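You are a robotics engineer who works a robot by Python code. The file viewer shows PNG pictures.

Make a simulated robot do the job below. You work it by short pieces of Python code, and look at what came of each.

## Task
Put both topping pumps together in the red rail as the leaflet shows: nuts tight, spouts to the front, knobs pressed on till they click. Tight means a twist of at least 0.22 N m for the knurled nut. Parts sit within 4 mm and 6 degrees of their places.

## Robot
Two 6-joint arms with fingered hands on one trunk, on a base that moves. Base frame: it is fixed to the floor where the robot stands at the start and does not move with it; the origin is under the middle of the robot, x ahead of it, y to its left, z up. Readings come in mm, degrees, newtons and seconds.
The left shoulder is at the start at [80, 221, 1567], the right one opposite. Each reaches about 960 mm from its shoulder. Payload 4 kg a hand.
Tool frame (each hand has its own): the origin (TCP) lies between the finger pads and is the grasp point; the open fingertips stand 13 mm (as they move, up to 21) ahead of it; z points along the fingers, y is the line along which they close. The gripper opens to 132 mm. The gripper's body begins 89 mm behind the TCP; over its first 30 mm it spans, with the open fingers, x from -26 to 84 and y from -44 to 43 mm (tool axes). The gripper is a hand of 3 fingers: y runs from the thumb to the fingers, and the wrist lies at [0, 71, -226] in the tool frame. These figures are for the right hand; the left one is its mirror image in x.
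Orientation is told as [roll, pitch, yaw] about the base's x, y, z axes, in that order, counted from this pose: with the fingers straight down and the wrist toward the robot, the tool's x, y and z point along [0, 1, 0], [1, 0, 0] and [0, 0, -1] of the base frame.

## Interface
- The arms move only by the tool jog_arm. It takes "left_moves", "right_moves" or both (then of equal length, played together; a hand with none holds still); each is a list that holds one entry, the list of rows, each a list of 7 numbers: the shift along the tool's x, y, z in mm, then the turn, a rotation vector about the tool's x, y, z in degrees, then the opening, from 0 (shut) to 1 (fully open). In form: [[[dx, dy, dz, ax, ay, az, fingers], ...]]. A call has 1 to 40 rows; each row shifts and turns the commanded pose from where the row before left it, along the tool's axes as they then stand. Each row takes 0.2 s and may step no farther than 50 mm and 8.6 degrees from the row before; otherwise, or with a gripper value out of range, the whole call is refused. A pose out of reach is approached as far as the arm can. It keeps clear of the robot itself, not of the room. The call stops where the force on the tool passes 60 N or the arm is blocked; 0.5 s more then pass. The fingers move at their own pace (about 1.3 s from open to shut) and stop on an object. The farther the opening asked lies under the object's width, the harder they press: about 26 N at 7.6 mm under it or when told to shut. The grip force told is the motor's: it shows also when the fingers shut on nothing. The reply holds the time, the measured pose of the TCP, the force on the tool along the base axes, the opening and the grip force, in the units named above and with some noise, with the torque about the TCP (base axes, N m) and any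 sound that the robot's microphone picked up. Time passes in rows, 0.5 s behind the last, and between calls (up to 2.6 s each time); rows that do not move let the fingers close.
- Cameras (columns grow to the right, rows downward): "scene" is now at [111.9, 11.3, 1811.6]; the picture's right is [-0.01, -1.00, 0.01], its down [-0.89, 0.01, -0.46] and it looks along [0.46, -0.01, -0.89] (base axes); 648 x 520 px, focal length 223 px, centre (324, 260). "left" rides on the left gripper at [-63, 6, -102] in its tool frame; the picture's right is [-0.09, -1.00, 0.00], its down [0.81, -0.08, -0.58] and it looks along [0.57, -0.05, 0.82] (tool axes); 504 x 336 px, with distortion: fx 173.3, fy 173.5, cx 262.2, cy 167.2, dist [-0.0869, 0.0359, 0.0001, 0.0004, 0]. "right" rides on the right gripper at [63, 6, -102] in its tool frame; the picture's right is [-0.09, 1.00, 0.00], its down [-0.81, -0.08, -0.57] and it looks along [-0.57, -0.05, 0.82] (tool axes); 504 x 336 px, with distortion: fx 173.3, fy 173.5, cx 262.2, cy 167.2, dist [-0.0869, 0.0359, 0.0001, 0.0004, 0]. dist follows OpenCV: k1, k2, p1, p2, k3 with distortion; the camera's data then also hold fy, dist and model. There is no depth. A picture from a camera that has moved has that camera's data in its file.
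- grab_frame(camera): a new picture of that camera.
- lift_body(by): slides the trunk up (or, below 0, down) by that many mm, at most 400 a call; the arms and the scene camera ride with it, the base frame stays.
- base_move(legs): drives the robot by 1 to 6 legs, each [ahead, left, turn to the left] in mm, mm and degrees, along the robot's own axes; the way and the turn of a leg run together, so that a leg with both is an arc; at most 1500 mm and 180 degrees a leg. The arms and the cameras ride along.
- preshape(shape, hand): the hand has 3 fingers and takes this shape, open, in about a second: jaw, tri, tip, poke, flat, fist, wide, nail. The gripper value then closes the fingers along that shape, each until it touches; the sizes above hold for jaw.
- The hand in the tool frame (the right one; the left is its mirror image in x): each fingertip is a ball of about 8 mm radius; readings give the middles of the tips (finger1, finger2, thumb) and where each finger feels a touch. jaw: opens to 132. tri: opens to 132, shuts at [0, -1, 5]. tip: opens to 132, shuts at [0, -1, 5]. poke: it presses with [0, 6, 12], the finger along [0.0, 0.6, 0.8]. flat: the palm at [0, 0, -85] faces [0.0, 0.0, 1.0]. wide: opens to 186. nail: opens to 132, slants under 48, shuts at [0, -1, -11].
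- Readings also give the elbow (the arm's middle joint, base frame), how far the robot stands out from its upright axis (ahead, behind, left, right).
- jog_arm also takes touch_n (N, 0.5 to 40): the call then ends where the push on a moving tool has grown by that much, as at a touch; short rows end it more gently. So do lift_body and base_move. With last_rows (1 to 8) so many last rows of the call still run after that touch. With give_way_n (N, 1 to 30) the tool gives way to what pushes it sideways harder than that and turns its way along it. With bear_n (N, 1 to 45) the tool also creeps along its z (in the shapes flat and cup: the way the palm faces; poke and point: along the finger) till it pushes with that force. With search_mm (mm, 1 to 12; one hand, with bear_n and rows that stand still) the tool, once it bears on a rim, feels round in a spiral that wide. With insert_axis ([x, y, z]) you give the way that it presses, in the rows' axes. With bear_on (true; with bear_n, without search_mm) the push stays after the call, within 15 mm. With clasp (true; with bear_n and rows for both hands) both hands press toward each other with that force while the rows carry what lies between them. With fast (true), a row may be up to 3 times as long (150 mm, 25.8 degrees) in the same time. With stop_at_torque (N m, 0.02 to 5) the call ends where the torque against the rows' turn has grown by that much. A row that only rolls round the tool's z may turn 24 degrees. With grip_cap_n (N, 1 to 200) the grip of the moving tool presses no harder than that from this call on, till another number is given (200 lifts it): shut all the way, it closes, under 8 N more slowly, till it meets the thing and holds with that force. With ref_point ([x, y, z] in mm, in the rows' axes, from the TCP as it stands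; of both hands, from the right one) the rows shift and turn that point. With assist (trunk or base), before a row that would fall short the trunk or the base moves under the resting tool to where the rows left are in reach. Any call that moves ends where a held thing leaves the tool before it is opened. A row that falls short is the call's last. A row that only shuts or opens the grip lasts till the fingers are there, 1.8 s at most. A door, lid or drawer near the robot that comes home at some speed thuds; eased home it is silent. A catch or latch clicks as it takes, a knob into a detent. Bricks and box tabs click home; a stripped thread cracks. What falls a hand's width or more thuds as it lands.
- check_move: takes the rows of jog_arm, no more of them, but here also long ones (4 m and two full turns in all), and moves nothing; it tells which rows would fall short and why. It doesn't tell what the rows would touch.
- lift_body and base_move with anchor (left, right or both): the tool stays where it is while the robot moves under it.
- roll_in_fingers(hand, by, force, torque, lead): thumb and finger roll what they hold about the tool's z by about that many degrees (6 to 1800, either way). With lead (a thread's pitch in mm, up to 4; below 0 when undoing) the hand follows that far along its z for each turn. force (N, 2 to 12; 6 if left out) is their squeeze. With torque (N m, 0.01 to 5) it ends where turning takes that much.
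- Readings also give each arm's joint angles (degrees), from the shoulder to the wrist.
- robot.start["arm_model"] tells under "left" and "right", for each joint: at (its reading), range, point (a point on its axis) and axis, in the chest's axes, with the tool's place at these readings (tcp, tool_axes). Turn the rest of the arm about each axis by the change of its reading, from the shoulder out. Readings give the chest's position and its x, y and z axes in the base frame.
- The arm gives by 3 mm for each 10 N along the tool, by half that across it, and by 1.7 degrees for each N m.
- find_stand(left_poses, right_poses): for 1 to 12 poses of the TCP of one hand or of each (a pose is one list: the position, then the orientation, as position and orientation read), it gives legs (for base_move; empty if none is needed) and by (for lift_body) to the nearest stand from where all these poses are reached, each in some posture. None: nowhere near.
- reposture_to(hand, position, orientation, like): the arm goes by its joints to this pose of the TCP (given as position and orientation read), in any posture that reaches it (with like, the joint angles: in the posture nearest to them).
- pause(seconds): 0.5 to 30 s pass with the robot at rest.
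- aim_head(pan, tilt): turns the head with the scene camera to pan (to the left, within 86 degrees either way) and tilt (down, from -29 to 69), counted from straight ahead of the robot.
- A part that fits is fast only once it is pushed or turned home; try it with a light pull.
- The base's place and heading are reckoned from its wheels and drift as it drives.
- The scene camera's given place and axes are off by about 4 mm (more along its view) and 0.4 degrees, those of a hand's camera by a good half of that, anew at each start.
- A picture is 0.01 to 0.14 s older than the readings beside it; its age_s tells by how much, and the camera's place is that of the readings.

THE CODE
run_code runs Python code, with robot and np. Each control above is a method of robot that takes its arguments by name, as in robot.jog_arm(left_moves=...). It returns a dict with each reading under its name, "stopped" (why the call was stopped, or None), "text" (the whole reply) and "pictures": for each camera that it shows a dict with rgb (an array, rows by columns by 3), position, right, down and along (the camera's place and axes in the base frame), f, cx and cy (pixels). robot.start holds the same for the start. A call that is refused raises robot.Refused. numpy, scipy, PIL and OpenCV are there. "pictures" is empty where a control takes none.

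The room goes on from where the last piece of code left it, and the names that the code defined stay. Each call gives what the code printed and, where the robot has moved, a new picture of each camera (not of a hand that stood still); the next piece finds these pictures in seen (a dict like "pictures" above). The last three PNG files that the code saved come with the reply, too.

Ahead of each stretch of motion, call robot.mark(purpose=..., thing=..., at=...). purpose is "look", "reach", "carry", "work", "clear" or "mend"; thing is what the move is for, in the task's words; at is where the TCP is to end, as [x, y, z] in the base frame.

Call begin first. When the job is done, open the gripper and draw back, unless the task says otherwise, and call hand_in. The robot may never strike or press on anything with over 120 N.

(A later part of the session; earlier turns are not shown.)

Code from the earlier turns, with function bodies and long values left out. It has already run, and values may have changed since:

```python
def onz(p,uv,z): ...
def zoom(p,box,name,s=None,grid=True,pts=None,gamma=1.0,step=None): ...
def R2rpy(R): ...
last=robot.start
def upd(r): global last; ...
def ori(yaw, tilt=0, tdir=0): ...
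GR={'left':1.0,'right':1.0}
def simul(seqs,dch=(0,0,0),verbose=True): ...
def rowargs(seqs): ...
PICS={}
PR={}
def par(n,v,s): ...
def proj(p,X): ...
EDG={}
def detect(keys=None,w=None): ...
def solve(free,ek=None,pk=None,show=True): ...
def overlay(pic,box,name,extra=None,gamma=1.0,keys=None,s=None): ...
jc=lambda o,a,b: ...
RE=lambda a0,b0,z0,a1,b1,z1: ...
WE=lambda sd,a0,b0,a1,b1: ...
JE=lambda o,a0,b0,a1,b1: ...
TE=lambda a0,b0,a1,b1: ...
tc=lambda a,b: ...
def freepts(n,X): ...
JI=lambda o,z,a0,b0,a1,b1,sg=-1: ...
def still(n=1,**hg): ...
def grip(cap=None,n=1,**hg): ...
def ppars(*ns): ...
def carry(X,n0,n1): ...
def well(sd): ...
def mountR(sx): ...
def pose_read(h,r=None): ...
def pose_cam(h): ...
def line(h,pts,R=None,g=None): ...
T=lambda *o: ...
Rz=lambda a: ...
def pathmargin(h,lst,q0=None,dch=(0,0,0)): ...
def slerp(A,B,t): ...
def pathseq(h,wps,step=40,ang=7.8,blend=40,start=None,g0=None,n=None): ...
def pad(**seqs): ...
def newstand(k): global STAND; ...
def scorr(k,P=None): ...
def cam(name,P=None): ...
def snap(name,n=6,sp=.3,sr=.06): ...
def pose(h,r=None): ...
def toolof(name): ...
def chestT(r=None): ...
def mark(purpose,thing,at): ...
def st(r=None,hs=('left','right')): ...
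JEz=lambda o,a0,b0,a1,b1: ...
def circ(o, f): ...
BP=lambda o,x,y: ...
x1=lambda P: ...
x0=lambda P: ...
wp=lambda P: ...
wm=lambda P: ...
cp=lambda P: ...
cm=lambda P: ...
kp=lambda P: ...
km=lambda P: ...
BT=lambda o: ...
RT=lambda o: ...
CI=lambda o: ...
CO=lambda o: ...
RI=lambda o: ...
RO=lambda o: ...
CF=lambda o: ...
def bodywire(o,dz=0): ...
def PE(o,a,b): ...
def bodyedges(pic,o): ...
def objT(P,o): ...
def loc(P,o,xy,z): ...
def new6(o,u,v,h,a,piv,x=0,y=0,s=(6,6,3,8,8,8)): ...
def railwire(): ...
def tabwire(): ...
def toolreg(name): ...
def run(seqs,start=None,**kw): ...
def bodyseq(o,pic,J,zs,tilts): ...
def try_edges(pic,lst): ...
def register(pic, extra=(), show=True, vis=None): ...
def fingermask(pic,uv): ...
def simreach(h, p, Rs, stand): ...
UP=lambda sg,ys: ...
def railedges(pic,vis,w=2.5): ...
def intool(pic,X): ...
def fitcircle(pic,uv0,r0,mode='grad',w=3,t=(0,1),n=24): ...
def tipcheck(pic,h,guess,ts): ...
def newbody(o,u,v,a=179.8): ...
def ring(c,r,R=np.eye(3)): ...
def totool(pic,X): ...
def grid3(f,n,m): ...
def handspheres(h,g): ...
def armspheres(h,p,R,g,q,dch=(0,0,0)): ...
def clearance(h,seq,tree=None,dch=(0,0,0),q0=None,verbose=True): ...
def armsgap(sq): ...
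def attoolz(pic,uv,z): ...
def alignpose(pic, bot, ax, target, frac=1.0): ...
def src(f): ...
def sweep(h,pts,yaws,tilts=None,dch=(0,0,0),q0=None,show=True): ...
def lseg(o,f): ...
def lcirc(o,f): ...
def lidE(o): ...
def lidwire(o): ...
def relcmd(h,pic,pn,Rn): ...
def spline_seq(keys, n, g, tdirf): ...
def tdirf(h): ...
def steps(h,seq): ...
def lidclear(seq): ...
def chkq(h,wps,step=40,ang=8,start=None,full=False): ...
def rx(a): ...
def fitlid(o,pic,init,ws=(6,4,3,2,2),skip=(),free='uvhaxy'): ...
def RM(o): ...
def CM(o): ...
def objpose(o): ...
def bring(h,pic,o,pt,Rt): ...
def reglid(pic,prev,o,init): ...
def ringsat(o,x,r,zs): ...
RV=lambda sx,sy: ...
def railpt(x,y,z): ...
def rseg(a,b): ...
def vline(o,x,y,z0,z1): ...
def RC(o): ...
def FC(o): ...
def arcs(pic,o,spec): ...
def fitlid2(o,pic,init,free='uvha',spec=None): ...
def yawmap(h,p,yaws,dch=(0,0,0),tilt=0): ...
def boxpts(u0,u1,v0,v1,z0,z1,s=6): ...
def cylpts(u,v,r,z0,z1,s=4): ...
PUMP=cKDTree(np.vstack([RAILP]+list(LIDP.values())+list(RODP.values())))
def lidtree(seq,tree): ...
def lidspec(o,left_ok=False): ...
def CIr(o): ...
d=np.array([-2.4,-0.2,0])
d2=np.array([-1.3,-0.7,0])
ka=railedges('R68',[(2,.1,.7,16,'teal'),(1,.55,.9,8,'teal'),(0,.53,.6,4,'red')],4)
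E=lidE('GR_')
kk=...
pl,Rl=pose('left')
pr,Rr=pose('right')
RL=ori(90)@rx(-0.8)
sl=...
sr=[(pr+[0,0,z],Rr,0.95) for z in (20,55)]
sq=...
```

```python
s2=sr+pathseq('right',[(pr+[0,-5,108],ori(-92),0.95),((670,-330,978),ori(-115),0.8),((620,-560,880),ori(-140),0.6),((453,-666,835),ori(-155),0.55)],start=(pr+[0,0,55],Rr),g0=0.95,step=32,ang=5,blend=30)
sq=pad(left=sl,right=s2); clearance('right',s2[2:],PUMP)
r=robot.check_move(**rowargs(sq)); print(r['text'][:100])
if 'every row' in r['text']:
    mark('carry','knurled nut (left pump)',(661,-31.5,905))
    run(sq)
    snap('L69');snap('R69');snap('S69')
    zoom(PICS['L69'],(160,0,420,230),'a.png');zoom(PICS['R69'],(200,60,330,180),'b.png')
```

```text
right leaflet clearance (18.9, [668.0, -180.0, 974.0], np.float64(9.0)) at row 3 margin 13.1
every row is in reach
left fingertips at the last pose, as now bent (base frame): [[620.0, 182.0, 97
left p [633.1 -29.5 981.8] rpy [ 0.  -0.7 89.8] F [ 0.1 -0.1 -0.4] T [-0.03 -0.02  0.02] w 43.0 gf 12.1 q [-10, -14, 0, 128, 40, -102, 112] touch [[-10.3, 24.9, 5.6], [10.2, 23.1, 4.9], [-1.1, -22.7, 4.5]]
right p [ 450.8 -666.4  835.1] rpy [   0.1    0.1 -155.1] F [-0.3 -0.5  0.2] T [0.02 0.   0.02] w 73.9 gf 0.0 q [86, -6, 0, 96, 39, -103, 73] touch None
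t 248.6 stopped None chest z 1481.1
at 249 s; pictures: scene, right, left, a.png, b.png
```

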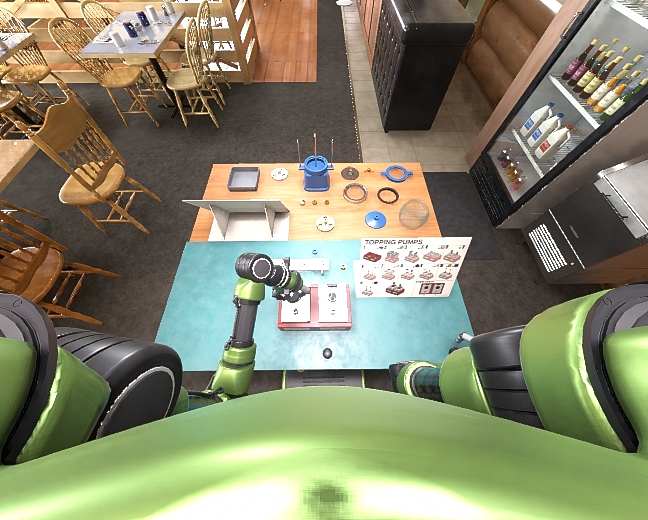

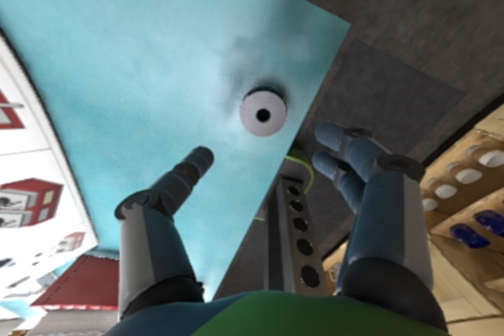

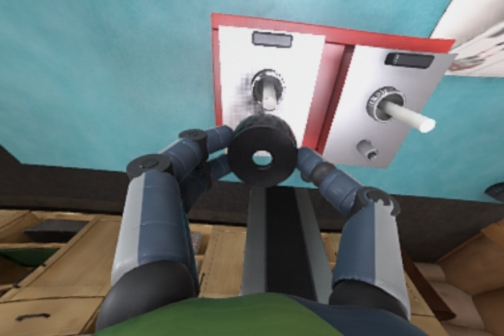

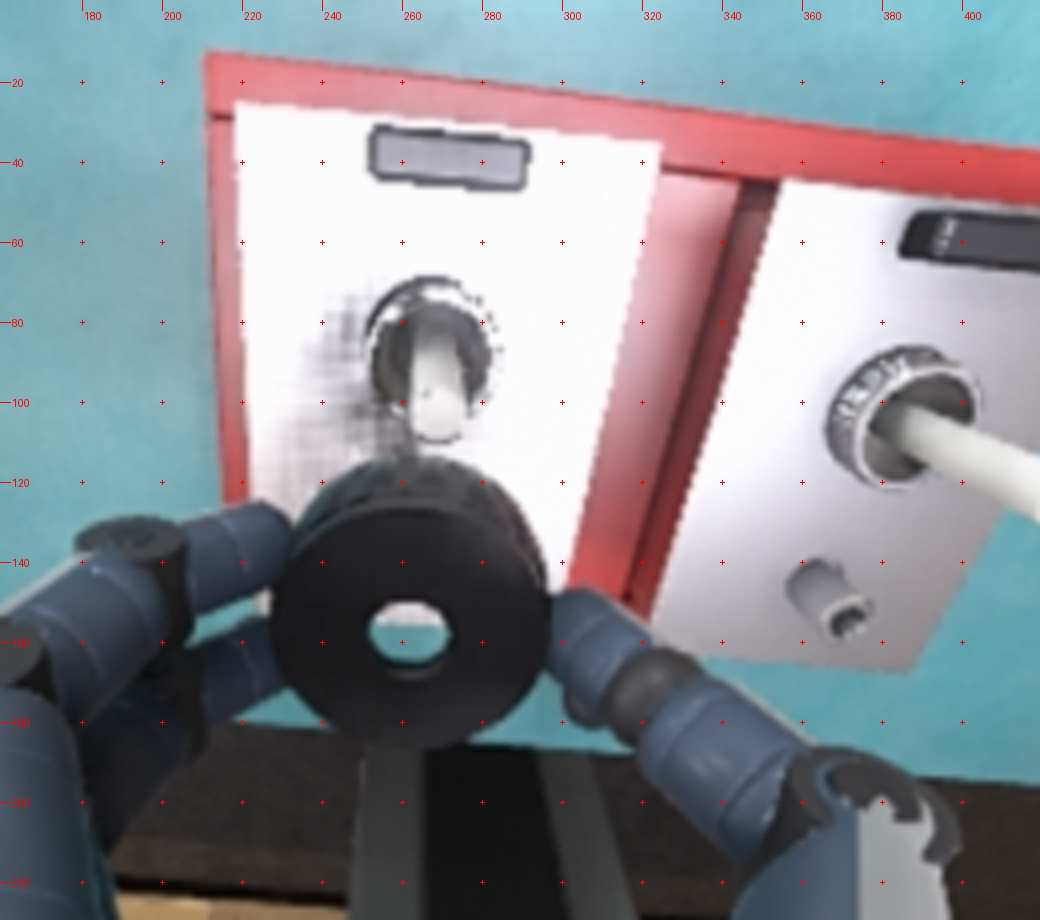

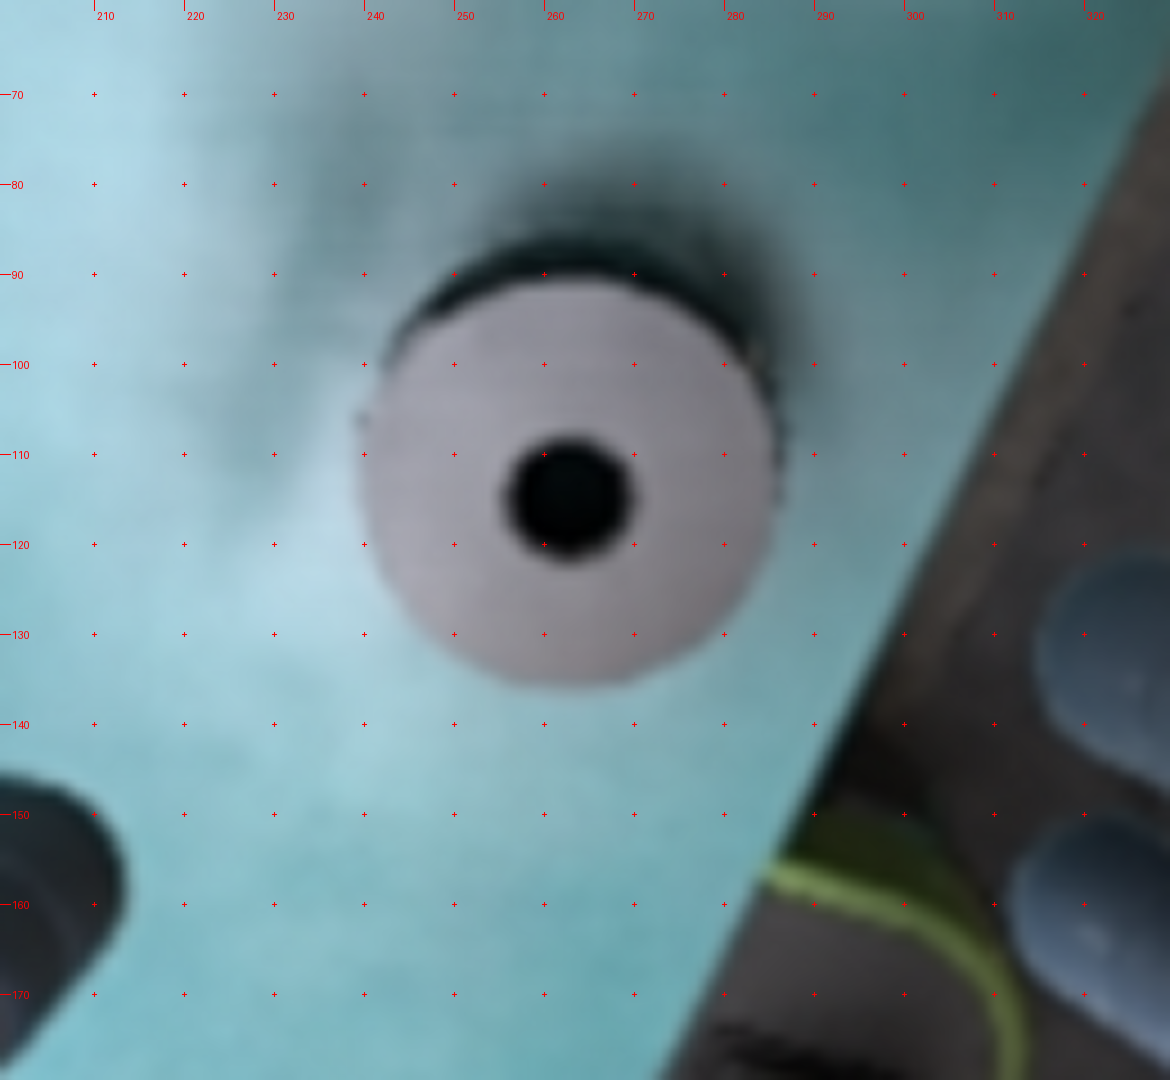

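```python
for k in ppars('L69'): par(k,0,1.5 if '_t' in k else 0.12)
PR['L69_t0']=1.5
ka=railedges('L69',[(2,.02,.97,18,'teal'),(3,.35,.98,10,'teal'),(1,.93,.99,3,'red')],4)
print([proj(cam('L69'),EDG[k]['fn'](PR,EDG[k]['t'][[0,-1]])).round().tolist() for k in ka])
new6('PL',661,-31,868.5,180.5,0,0,0,s=(5,5,3,3,0.3,0.3)); new6('PQ',660,-174,868,180.3,0,0,0,s=(5,5,3,3,0.3,0.3))
E=lidE('PL');E2=lidE('PQ')
kk=try_edges('L69',[(E[0],.03,.97,10,'grad',3),(E[1],.03,.55,8,'grad',3),(E[3],.45,.97,8,'grad',3),(E2[0],.03,.97,10,'grad',3),(E2[1],.03,.3,5,'grad',3),(E2[1],.6,.97,6,'grad',3),(E2[2],.03,.7,8,'grad',3),(E2[3],.3,.97,10,'grad',3)])
for w in (4,3,2): detect(ka,w=w); solve(ppars('L69'),ka,[],show=False)
for w in (4,3,2,1.5): detect(kk,w=w); solve(ppars('L69')+[o+c for o in ('PL','PQ') for c in 'uvhaxy'],ka+kk,[],show=(w==1.5))
print({k:round(PR[k],2) for k in ppars('L69')})
overlay('L69',(190,0,470,200),'a.png',extra=lidwire('PL')+lidwire('PQ'),keys=ka+kk)
zoom(PICS['L69'],(220,60,305,195),'b.png',gamma=0.7)
print('rod top L',T(('L69',(269.5,103)),('R65',(105.8,131.8))), T(('L69',(269.5,103)),('L64',(273.3,99.5))))
```

```text
[[[452.0, 38.0], [218.0, 12.0]], [[215.0, 111.0], [210.0, 16.0]], [[448.0, 52.0], [456.0, 40.0]]]
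PLu=663.07±0.22  PLv=-30.46±0.30  PLh=870.16±0.74  PLa=180.54±0.20  PLx=-0.00±0.30  PLy=0.02±0.29  PQu=660.14±0.20  PQv=-173.67±0.47  PQh=869.34±0.70  PQa=180.50±0.19  PQx=0.24±0.23  PQy=0.10±0.23
rms px {}
{'L69_t0': 1.74, 'L69_t1': -0.41, 'L69_t2': 0.76, 'L69_r0': 0.04, 'L69_r1': 0.1, 'L69_r2': -0.12}
rod top L (array([662.05, -31.95, 943.12]), [0.08539466558516236, 0.08539466558530784]) (array([657.59, -32.02, 922.21]), [1.0663139277809437, 1.0663139277809712])
at 249 s; pictures: a.png, b.png
```

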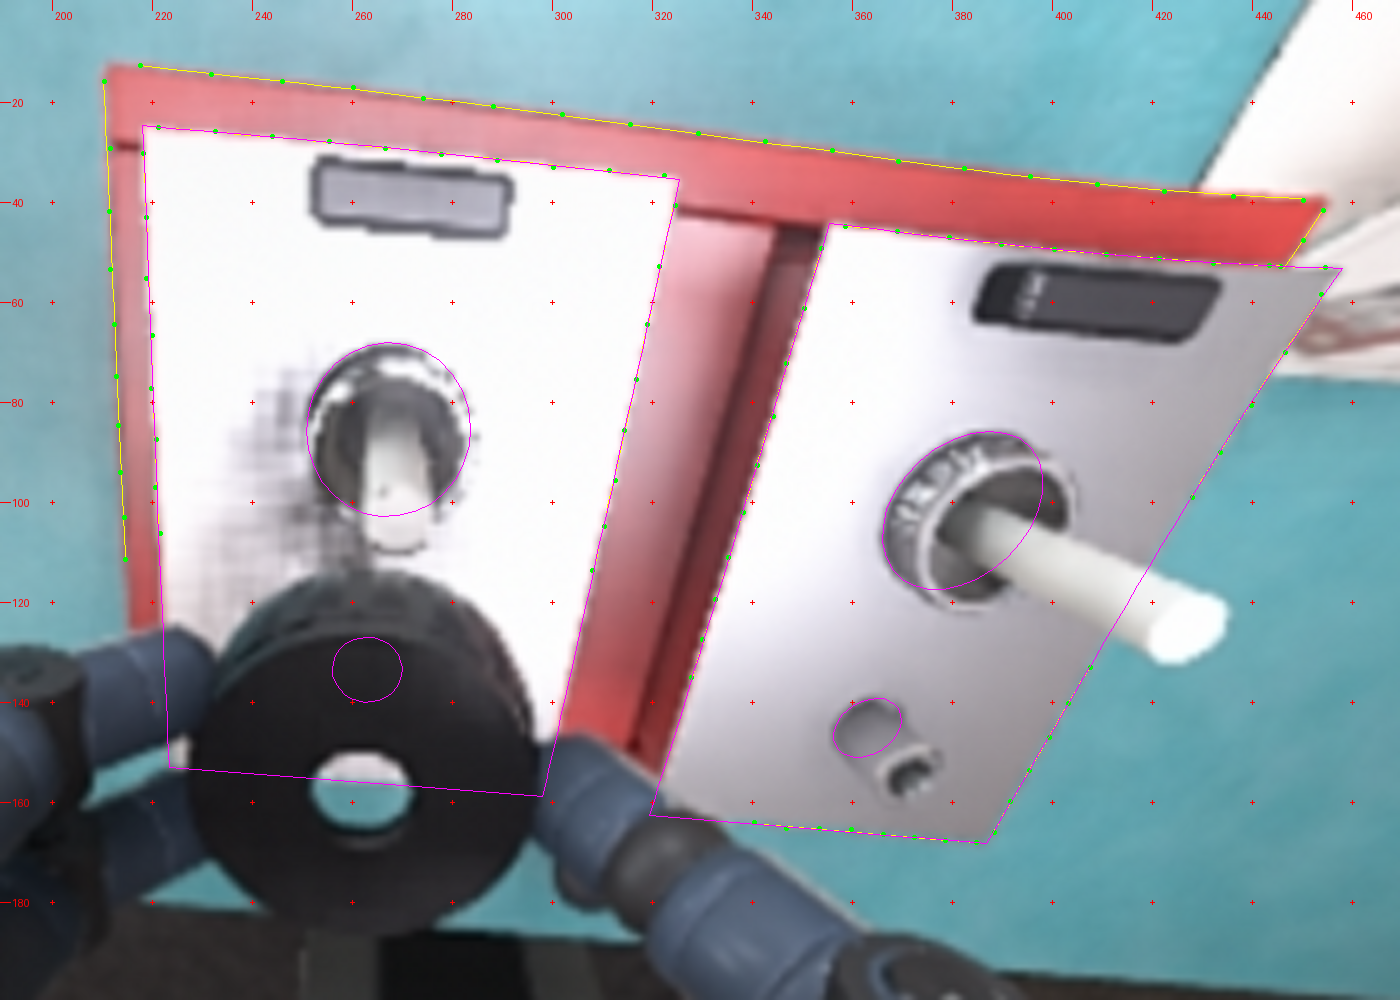

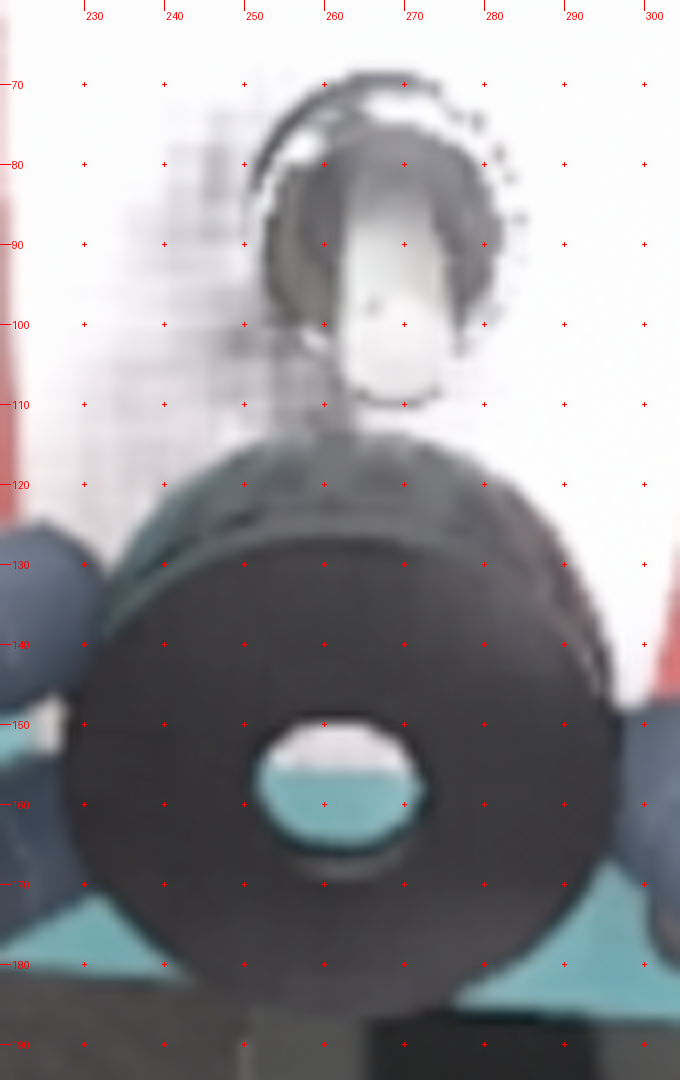

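```python
def circfit(X):
    A=np.c_[2*X[:,:2],np.ones(len(X))]; s=np.linalg.lstsq(A,(X[:,:2]**2).sum(1),rcond=None)[0]
    return s[:2],np.sqrt(s[2]+s[0]**2+s[1]**2)
print('nut rim',circfit(np.array([attoolz('L69',p,-3.0) for p in [(262,126.6),(227.2,156),(297,156),(262,186.4),(243,181.8),(277,184),(232,172)]])))
print('hole',circfit(np.array([attoolz('L69',p,-3.0) for p in [(262,149.3),(251,158),(273,158.5),(262,169.3)]])))
print('bottom',circfit(np.array([attoolz('L69',p,18.0) for p in [(264,113.5),(240,122),(285,122.5),(234,129),(293,135)]])))
C=cam('L69')
print('neck',circfit(np.array([onz(C,p,884.4) for p in [(268,75.2),(252.3,90),(281.6,88.5),(255,99.5),(278,99),(256.5,79.7),(278.3,80)]])))
print('rod',onz(C,(268.8,103.2),943.5))
print(toolreg('L69')[0],R2rpy(toolreg('L69')[1]))
C=cam('R69')
print('nutB',circfit(np.array([onz(C,p,762.5) for p in [(263,90.6),(239.2,112),(286.3,113),(263,136.2),(247,96),(280,98)]])),onz(C,(262.7,114.8),762.5))
```

```text
nut rim (array([1.16, 0.92]), np.float64(24.190552259444885))
hole (array([0.92, 1.02]), np.float64(7.90122829776768))
bottom (array([0.33, 0.99]), np.float64(24.9838739661648))
neck (array([660.67, -30.22]), np.float64(16.020851358940444))
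rod [662.01 -31.38 943.5 ]
[634.97 -30.1  982.48] [-0.01 -0.73 89.91]
nutB (array([ 451.96, -671.22]), np.float64(24.29147528154009)) [ 451.92 -671.33  762.5 ]
at 249 s; pictures: none, as the robot has not moved
```

```python
nt=np.array([1.0,0.95,-3.0])
preg,Rreg=toolreg('L69')
def nutto(h,pic,nt,xy,ztcp):
    preg,Rreg=toolreg(pic); off=Rreg@nt
    return relcmd(h,pic,np.r_[np.array(xy)-off[:2],ztcp],Rreg)
p1,R1=nutto('left','L69',nt,(662,-31.4),968); p2,_=nutto('left','L69',nt,(661.3,-30.5),915)
pl,Rl=pose('left')
sl=[(np.r_[pl[:2]+(p1[:2]-pl[:2])*f,z],Rl,0.0) for f,z in ((0.4,980),(0.8,976),(1,970))]
sl+=[(np.r_[p1[:2],z],Rl,0.0) for z in (962,954,949,946,943,940,936)]
sl+=[(np.r_[p1[:2]+(p2[:2]-p1[:2])*f,z],Rl,0.0) for f,z in ((0.3,930),(0.6,922),(1,914),(1,908))]+[(np.r_[p2[:2],z],Rl,0.0) for z in np.arange(905,891,-2.)]
RR=ori(-155)@rx(-0.8)
pR,RR=relcmd('right','R69',np.r_[451.95,-671.3,759.5]-ori(-155)[:,1]*1.0,RR)
sr=line('right',[(np.r_[pR[:2],785],12),(pR,6)],RR,0.52)['right']
sq=pad(left=sl,right=sr); simul(sq)
run(sq,touch_n=2.5)
print(last['left_touch'],[l for l in last['text'].split('\n') if 'sound' in l or 'heard' in l])
snap('L70');snap('R70')
zoom(PICS['L70'],(180,60,350,230),'a.png',gamma=0.7);zoom(PICS['R70'],(190,90,340,210),'b.png')
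```

```text
left rows 21 min margin 11.4 at 0 [-8, -11, 0, 125, 41, -104, 111] max err 0.0 end [-7, -11, 0, 110, 39, -92, 101]
right rows 21 min margin 14.7 at 0 [84, -7, 0, 96, 38, -100, 74] max err 0.0 end [84, -4, 0, 82, 37, -91, 68]
left p [661.3 -32.2 902.4] rpy [ 0.1 -0.6 89.8] F [-1.  -1.  -0.9] T [-0.01  0.01  0.02] w 43.0 gf 11.5 q [-10, -12, 0, 113, 39, -92, 104] touch [[-9.6, 22.4, 4.4], [10.5, 22.6, 5.3], [-1.3, -24.5, 4.4]]
right p [ 453.4 -670.6  759.9] rpy [  -0.1   -0.8 -155.2] F [-0.5  0.5  0.1] T [-0.01  0.03 -0.02] w 68.3 gf 0.0 q [85, -3, 0, 80, 37, -92, 66] touch None
t 254.2 stopped stopped in row 18 (left hand): the force on the tool changed by as much as was asked; the commanded pose now lies on the row's line, as far along as the tool got chest z 1481.0
[[-9.6, 22.4, 4.4], [10.5, 22.6, 5.3], [-1.3, -24.5, 4.4]] []
at 254 s; pictures: scene, right, left, a.png, b.png
```

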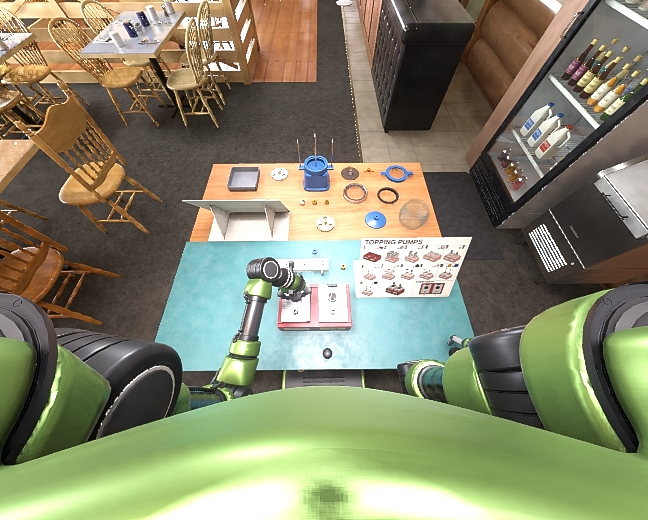

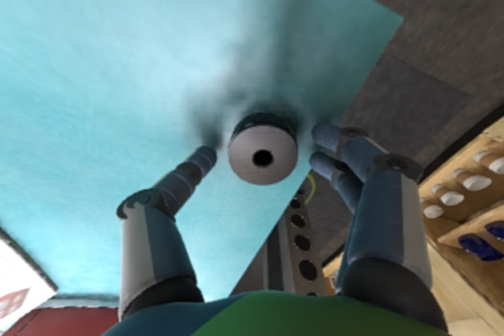

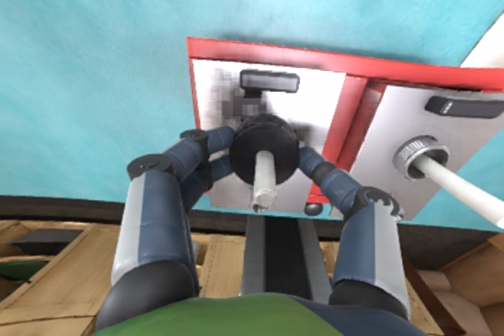

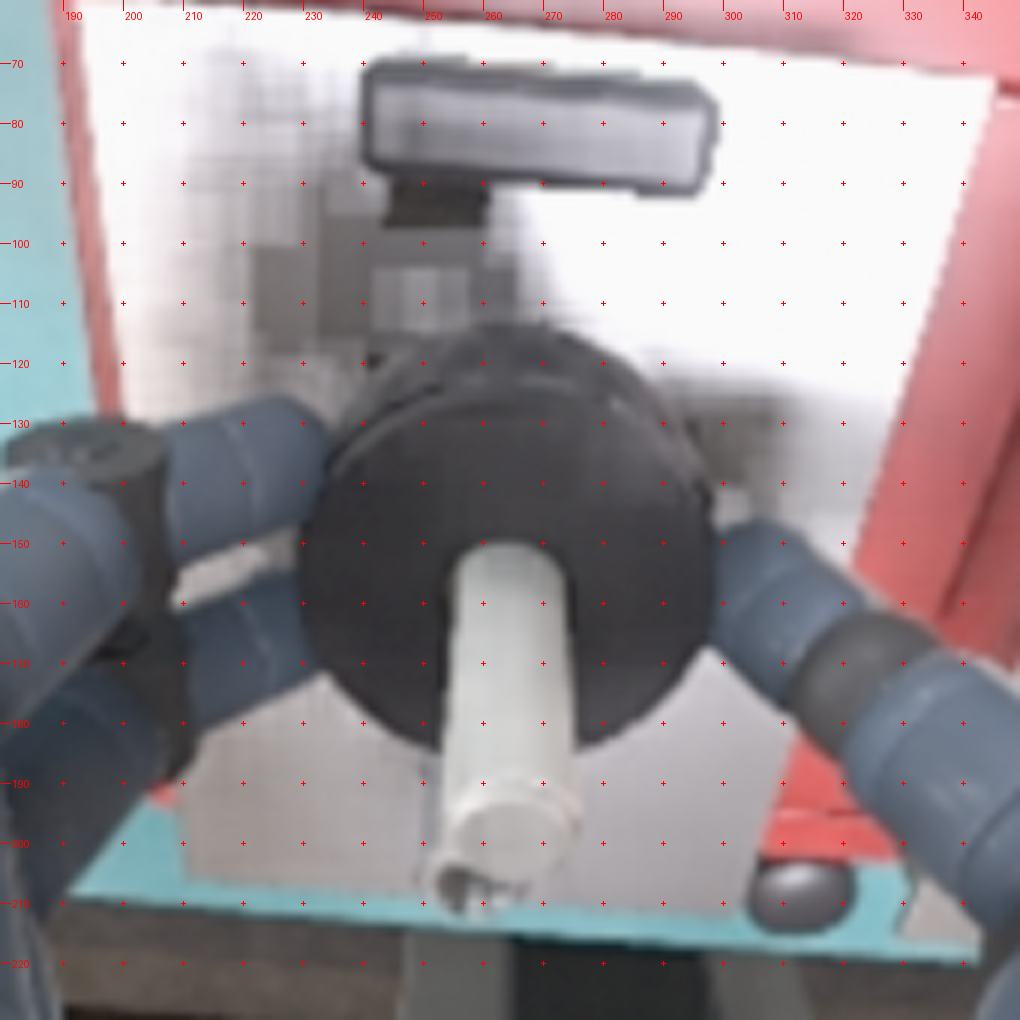

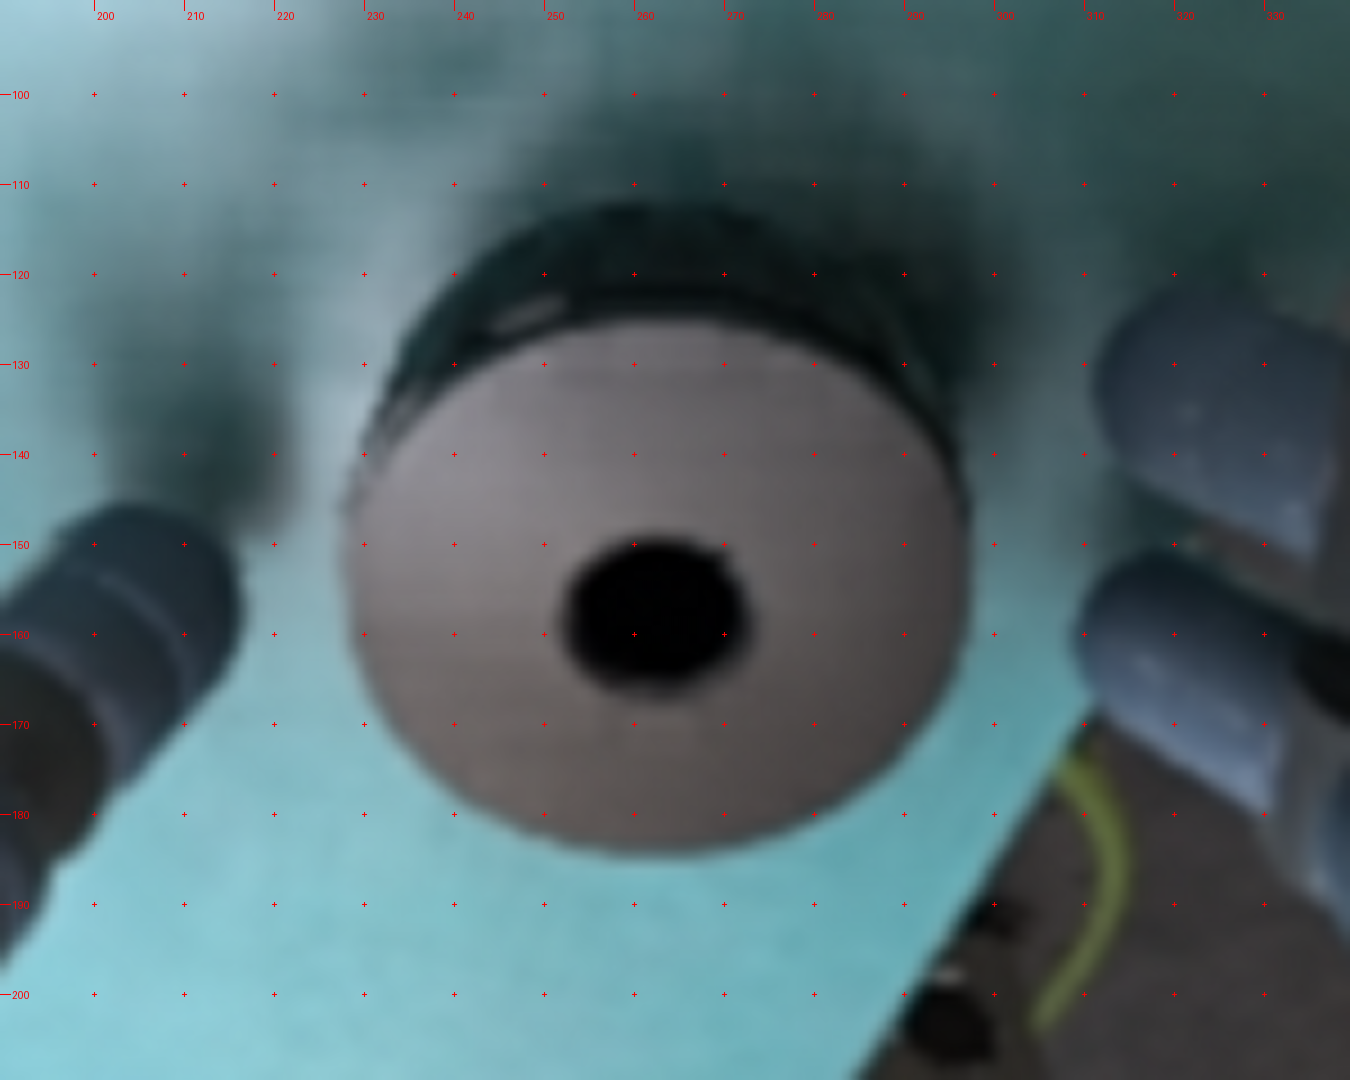

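```python
def regtop(pic,prev,lids=('PL','PQ'),show=True):
    for k in ppars(pic): par(k,0,1.5 if '_t' in k else 0.12); PR[k]=PR[k.replace(pic,prev)]
    return
regtop('L70','L69')
ka=railedges('L70',[(2,.2,.97,18,'teal'),(3,.62,.98,8,'teal')],4)
E=lidE('PL');E2=lidE('PQ')
kk=try_edges('L70',[(E[0],.03,.25,4,'grad',3),(E[0],.75,.97,4,'grad',3),(E[1],.03,.4,8,'grad',3),(E[3],.72,.97,6,'grad',3),(E[2],.03,.35,4,'grad',3),(E[2],.65,.97,4,'grad',3),(E[1],.8,.97,3,'grad',3),(E[3],.03,.15,3,'grad',3),(E2[0],.03,.3,5,'grad',3),(E2[3],.6,.97,8,'grad',3)])
for w in (4,3,2,1.5): detect(ka+kk,w=w); solve(ppars('L70'),ka+kk,[],show=(w==1.5))
print({k:round(PR[k],2) for k in ppars('L70')})
c,r_=circfit(np.array([attoolz('L70',p,-3.2) for p in [(264,125.6),(228.8,155),(298.8,155),(250,184),(277,184),(233,170),(295,170)]])); print(c,r_)
print('nut top centre',totool('L70',np.r_[c,-3.2]), 'lid hole',PR['PLu'],PR['PLv'],PR['PLh'])
overlay('L70',(170,20,470,230),'a.png',extra=lidwire('PL')+[ring(np.array([661.2,-30.4,884.4]),17.8)],keys=ka+kk,gamma=0.8)
```

```text
rms px {}
{'L70_t0': 1.35, 'L70_t1': 1.14, 'L70_t2': 1.11, 'L70_r0': -0.12, 'L70_r1': -0.09, 'L70_r2': -0.13}
[ 0.44 -0.23] 24.18007894054871
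nut top centre [[661.96 -31.12 906.85]] lid hole 663.0733293064271 -30.459784855546918 870.156299722054
at 254 s; pictures: a.png
```

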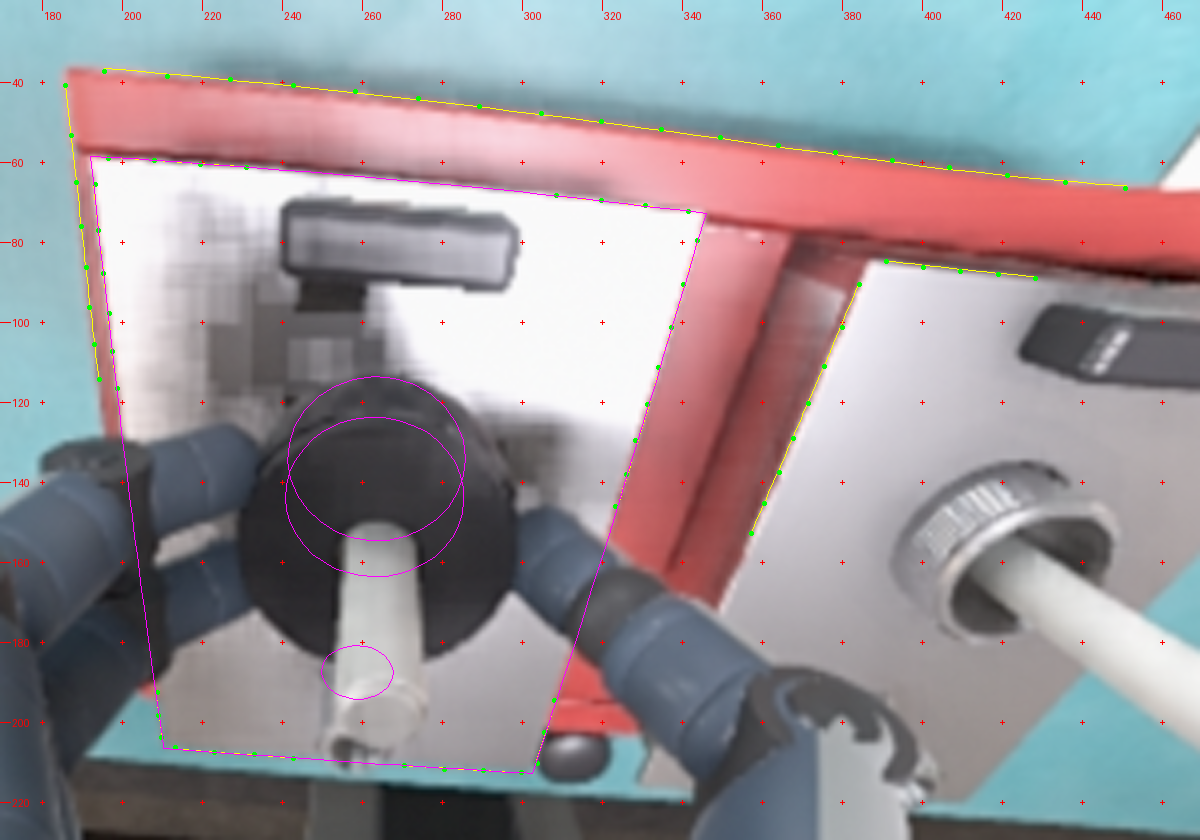

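```python
mark('work','knurled nut (left pump)',pose('left')[0]+[0,0,-3])
r=robot.jog_arm(left_moves=[[[0,0,0,0,0,0,0.0]]*2],bear_n=6,search_mm=2.5,grip_cap_n=20)
upd(r); st()
print(r['text'])
snap('L71')
zoom(PICS['L71'],(180,60,350,230),'a.png',gamma=0.7)
```

```text
left p [660.5 -31.6 892.2] rpy [-0.1 -0.6 89.8] F [-0.8 -0.3  3.6] T [-0.    0.02 -0.04] w 42.1 gf 20.5 q [-10, -12, 0, 112, 39, -90, 102] touch [[-10.5, 23.2, 5.0], [10.7, 22.7, 5.3], [-1.0, -23.4, 4.1]]
right p [ 453.2 -670.5  760. ] rpy [  -0.1   -0.8 -155.2] F [0.  0.  0.1] T [ 0.   -0.02 -0.03] w 68.3 gf 0.1 q [85, -3, 0, 80, 37, -92, 66] touch None
t 272.6 stopped None chest z 1481.2
  > the left tool went since the first touch: [-0.1, 0.1, -0.2]
t: 272.6
left_position: [643.6, 156.7, 892.7]
left_orientation: [-0.2, -0.6, 106.3]
left_force: [-0.8, 0.7, 5.9]
left_mean force: [-0.67, -0.55, 3.65]
left_torque: [-0.01, 0.02, -0.04]
left_grip_width: 42.1
left_gripper_force: 20.5
left_shape: tri
left_fingertips: [[-11.6, 29.2, 4.4], [12.6, 27.0, 4.9], [-0.3, -29.2, 4.7]]
left_touch: [[-10.5, 23.2, 5.0], [10.7, 22.7, 5.3], [-1.0, -23.4, 4.1]]
left_joint angles: [-9.6, -12.4, 0.0, 111.6, 38.7, -90.5, 102.5]
left_elbow: [268.0, 179.7, 1104.0]
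right_position: [625.2, -514.7, 760.6]
right_orientation: [-0.1, -0.8, -138.8]
right_force: [0.7, 0.9, -0.3]
right_mean force: [0.0, 0.03, 0.1]
right_torque: [0.01, -0.02, -0.03]
right_grip_width: 68.3
right_gripper_force: 0.1
right_shape: jaw
right_fingertips: [[12.1, 43.3, 5.2], [-12.5, 41.7, 5.8], [0.1, -42.1, 4.2]]
right_joint angles: [85.3, -2.9, 0.0, 79.6, 37.1, -91.8, 66.1]
right_elbow: [444.8, -259.7, 1102.3]
left joints allow a turn about the tool's z of: [40.0, -60.0]
the left tool went since the first touch: [-0.1, 0.1, -0.2]
trunk travel left (down, up): [-732.0, 108.0]
robot x, y, heading: [296.4, -50.4, 16.7]
stands out: [478.0, 290.0, 302.0, 623.0]
chest position: [315.9, -48.6, 1481.2]
chest axes: [[0.9586, 0.2845, -0.0115], [-0.2845, 0.9587, 0.0009], [0.0113, 0.0025, 0.9999]]
head pan, tilt: [-0.8, 62.2]
at 273 s; pictures: scene, left, a.png
```

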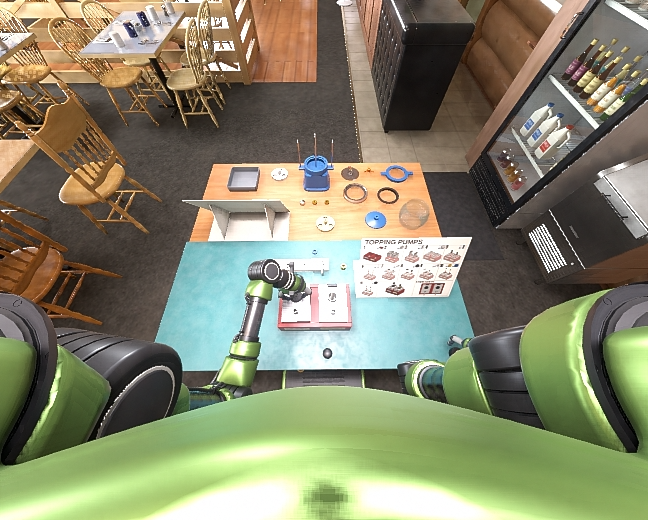

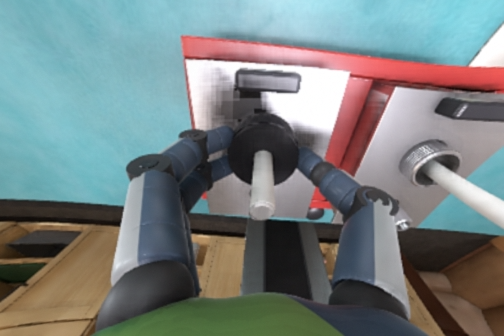

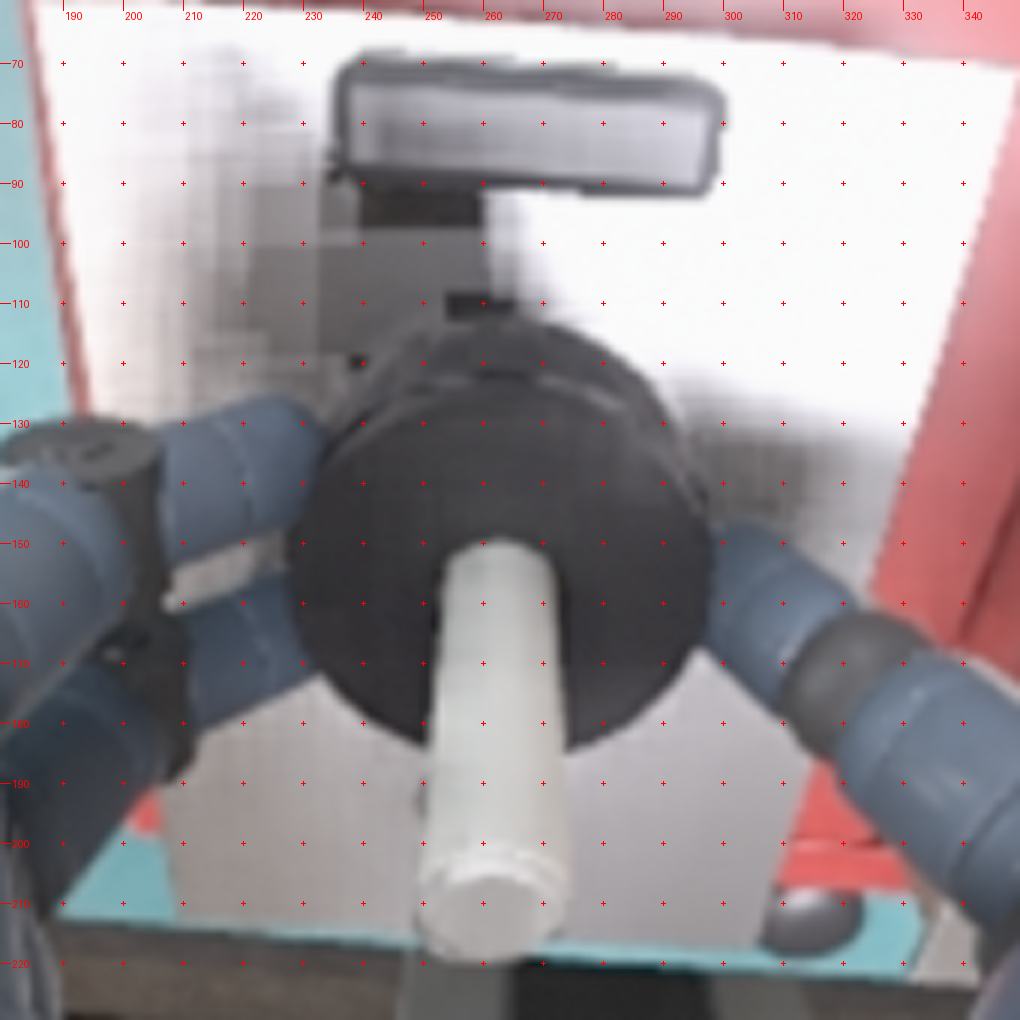

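```python
upd(robot.preshape(shape='tip',hand='left')); GR['left']=1.0; st()
print(last['left_fingertips'],last['left_shape'])
snap('L72')
zoom(PICS['L72'],(130,40,400,250),'a.png',gamma=0.7)
```

```text
left p [660.7 -31.  890.6] rpy [ 0.  -0.7 89.8] F [-0.3 -0.4  0.8] T [ 0.04 -0.05 -0.02] w 130.3 gf 0.1 q [-10, -12, 0, 111, 39, -90, 102] touch None
right p [ 453.4 -670.5  760. ] rpy [  -0.1   -0.9 -155.1] F [ 0.2 -0.2  0.2] T [-0.01  0.01 -0.03] w 68.3 gf 0.1 q [85, -3, 0, 80, 37, -92, 66] touch None
t 273.5 stopped None chest z 1481.0
[[-12.0, 71.5, 6.3], [11.8, 70.4, 6.0], [-0.8, -72.2, 5.6]] tip
at 273 s; pictures: scene, left, a.png
```

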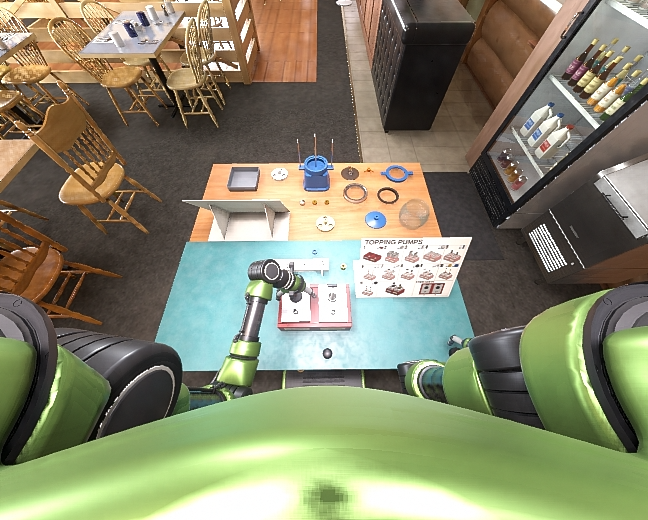

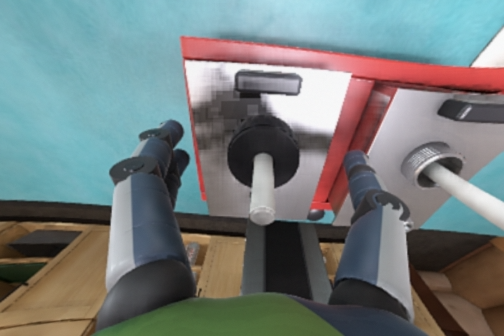

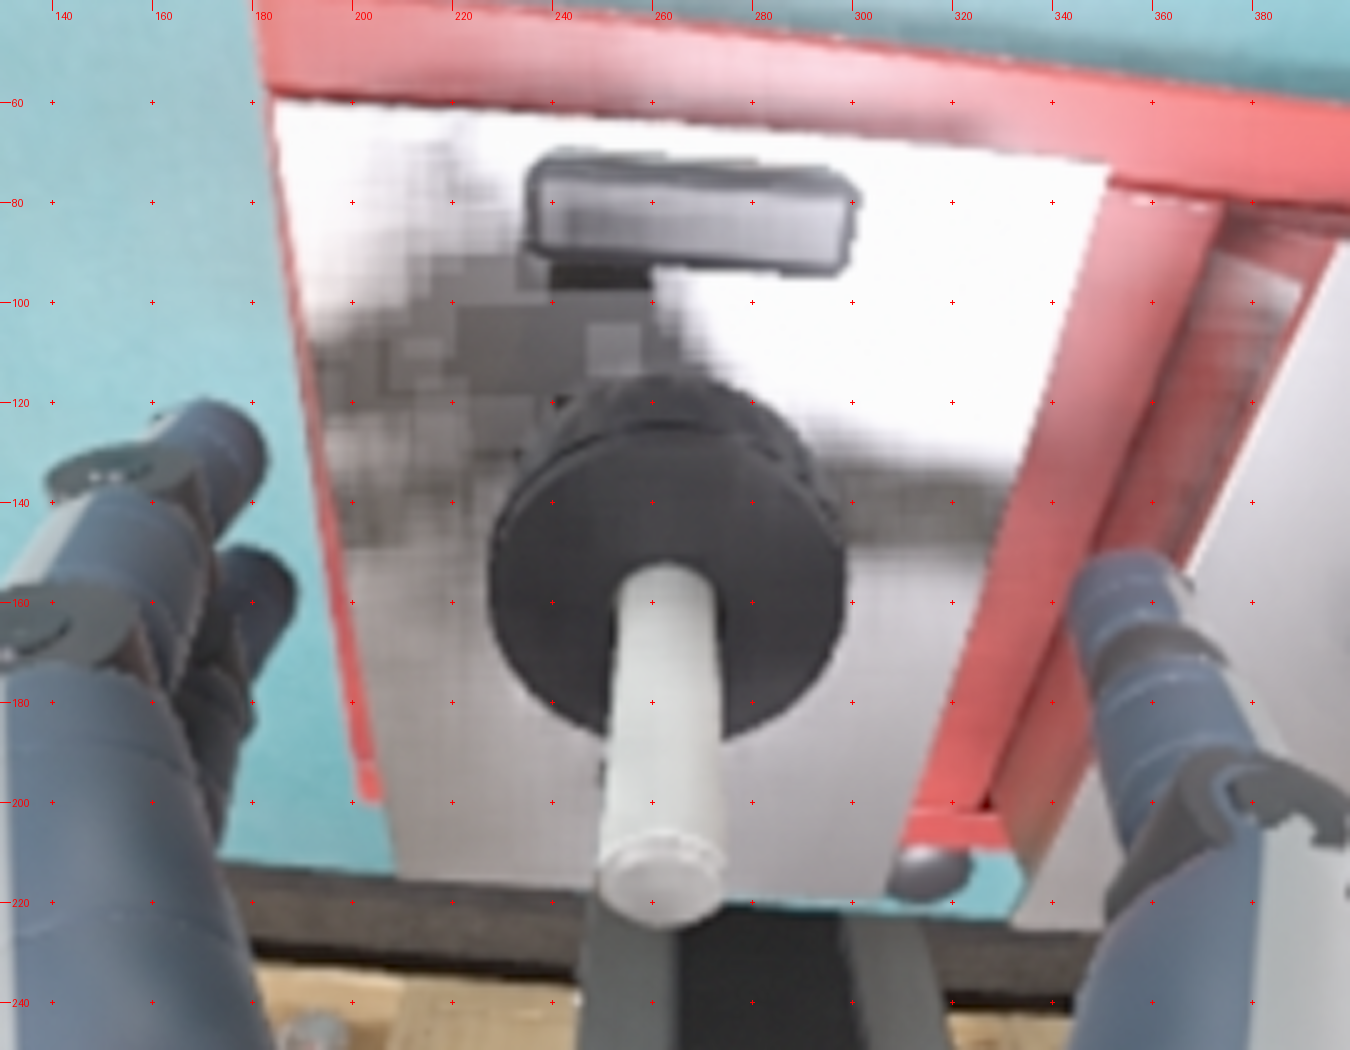

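```python
def nutfit(pic,o,init,arcs=((0.08,0.42),(0.58,0.92),(0.45,0.55))):
    new6(o,*init,0,0,s=(8,8,8,1,0.01,0.01))
    f=lcirc(o,lambda P:(0,0,0,24.2))
    ks=try_edges(pic,[(f,a,b,8,'grad',3) for a,b in arcs])
    for w in (4,3,1.5): detect(ks,w=w); solve([o+c for c in 'uvh'],ks,[],show=(w==1.5))
    return ks
def reglidL(pic,prev):
    regtop(pic,prev)
    E=lidE('PL');E2=lidE('PQ')
    ka=railedges(pic,[(2,.25,.97,18,'teal'),(3,.72,.98,6,'teal')],4)
    kk=try_edges(pic,[(E[0],.03,.25,4,'grad',3),(E[0],.75,.97,4,'grad',3),(E[1],.03,.3,8,'grad',3),(E[3],.75,.97,6,'grad',3),(E[2],.03,.35,4,'grad',3),(E[2],.65,.97,4,'grad',3),(E[1],.8,.97,3,'grad',3),(E[3],.03,.15,3,'grad',3),(E2[0],.03,.3,5,'grad',3),(E2[3],.6,.97,8,'grad',3)])
    for w in (4,3,2,1.5): detect(ka+kk,w=w); solve(ppars(pic),ka+kk,[],show=False)
    print({k:round(PR[k],2) for k in ppars(pic)})
    return ka+kk
kk=reglidL('L72','L70')
kn=nutfit('L72','NA',(661.5,-31,896,180),arcs=((0.08,0.3),(0.7,0.92),(0.38,0.62)))
overlay('L72',(170,30,400,240),'a.png',keys=kk+kn)
pl,Rl=pose('left')
run({'left':[(pl+[0,0,2.5],Rl,0.45)]},grip_cap_n=200)
print(last['left_fingertips'])
r=robot.roll_in_fingers(hand='left',by=1080,force=8,torque=0.33,lead=1.5)
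upd(r); st(); print(r['text'])
snap('L73')
zoom(PICS['L73'],(170,30,400,240),'b.png',gamma=0.7)
```

```text
{'L72_t0': 1.95, 'L72_t1': -0.76, 'L72_t2': 0.52, 'L72_r0': -0.08, 'L72_r1': -0.14, 'L72_r2': -0.14}
NAu=663.77±0.23  NAv=-30.91±0.12  NAh=899.31±0.35
rms px {}
left p [659.5 -32.3 893.4] rpy [ 0.  -0.6 89.8] F [ 0.8 -0.9 -0.6] T [-0.01  0.02 -0.03] w 91.5 gf 0.2 q [-10, -12, 0, 112, 39, -91, 103] touch None
t 274.3 stopped None chest z 1481.1
[[-12.0, 53.8, 6.3], [12.3, 53.1, 6.2], [-0.1, -53.3, 4.0]]
left p [660.5 -30.6 892.1] rpy [-0.5 -1.4 69.9] F [-0.1 -0.1  0.2] T [ 0.03 -0.02 -0.01] w 54.2 gf 0.1 q [-10, -9, 0, 109, 39, -103, 87] touch None
right p [ 453.4 -670.6  759.8] rpy [  -0.1   -0.8 -155.2] F [-0.1 -0.  -0. ] T [ 0.03  0.02 -0.03] w 68.3 gf 0.0 q [85, -3, 0, 80, 37, -92, 66] touch None
t 339.1 stopped None chest z 1481.1
  > fingers rolled: 480.0
  > strokes: 8
t: 339.1
left_position: [643.6, 157.3, 892.8]
left_orientation: [-0.8, -1.4, 86.4]
left_force: [0.3, 0.4, 0.5]
left_mean force: [-0.1, -0.17, 0.15]
left_torque: [0.03, -0.01, -0.01]
left_grip_width: 54.2
left_gripper_force: 0.1
left_shape: tip
left_fingertips: [[-12.3, 35.2, 5.3], [12.0, 35.6, 5.2], [0.3, -36.6, 4.0]]
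left_joint angles: [-9.8, -9.2, 0.0, 108.9, 39.1, -102.9, 87.2]
left_elbow: [290.6, 178.7, 1102.5]
right_position: [625.5, -514.8, 760.5]
right_orientation: [-0.1, -0.8, -138.8]
right_force: [0.4, 0.4, 0.8]
right_mean force: [-0.05, -0.03, -0.03]
right_torque: [0.02, 0.03, -0.03]
right_grip_width: 68.3
right_gripper_force: 0.0
right_shape: jaw
right_fingertips: [[12.1, 43.3, 5.2], [-12.5, 41.7, 5.8], [0.1, -42.1, 4.2]]
right_joint angles: [85.3, -2.9, 0.0, 79.7, 37.1, -91.8, 66.1]
right_elbow: [444.8, -259.7, 1102.3]
trunk travel left (down, up): [-732.0, 108.0]
robot x, y, heading: [296.4, -50.4, 16.7]
stands out: [477.0, 290.0, 302.0, 623.0]
chest position: [316.6, -48.8, 1481.1]
chest axes: [[0.9586, 0.2846, -0.0119], [-0.2846, 0.9587, 0.0012], [0.0118, 0.0023, 0.9999]]
head pan, tilt: [-0.8, 62.2]
fingers rolled: 480.0
strokes: 8
at 339 s; pictures: scene, left, a.png, b.png
```

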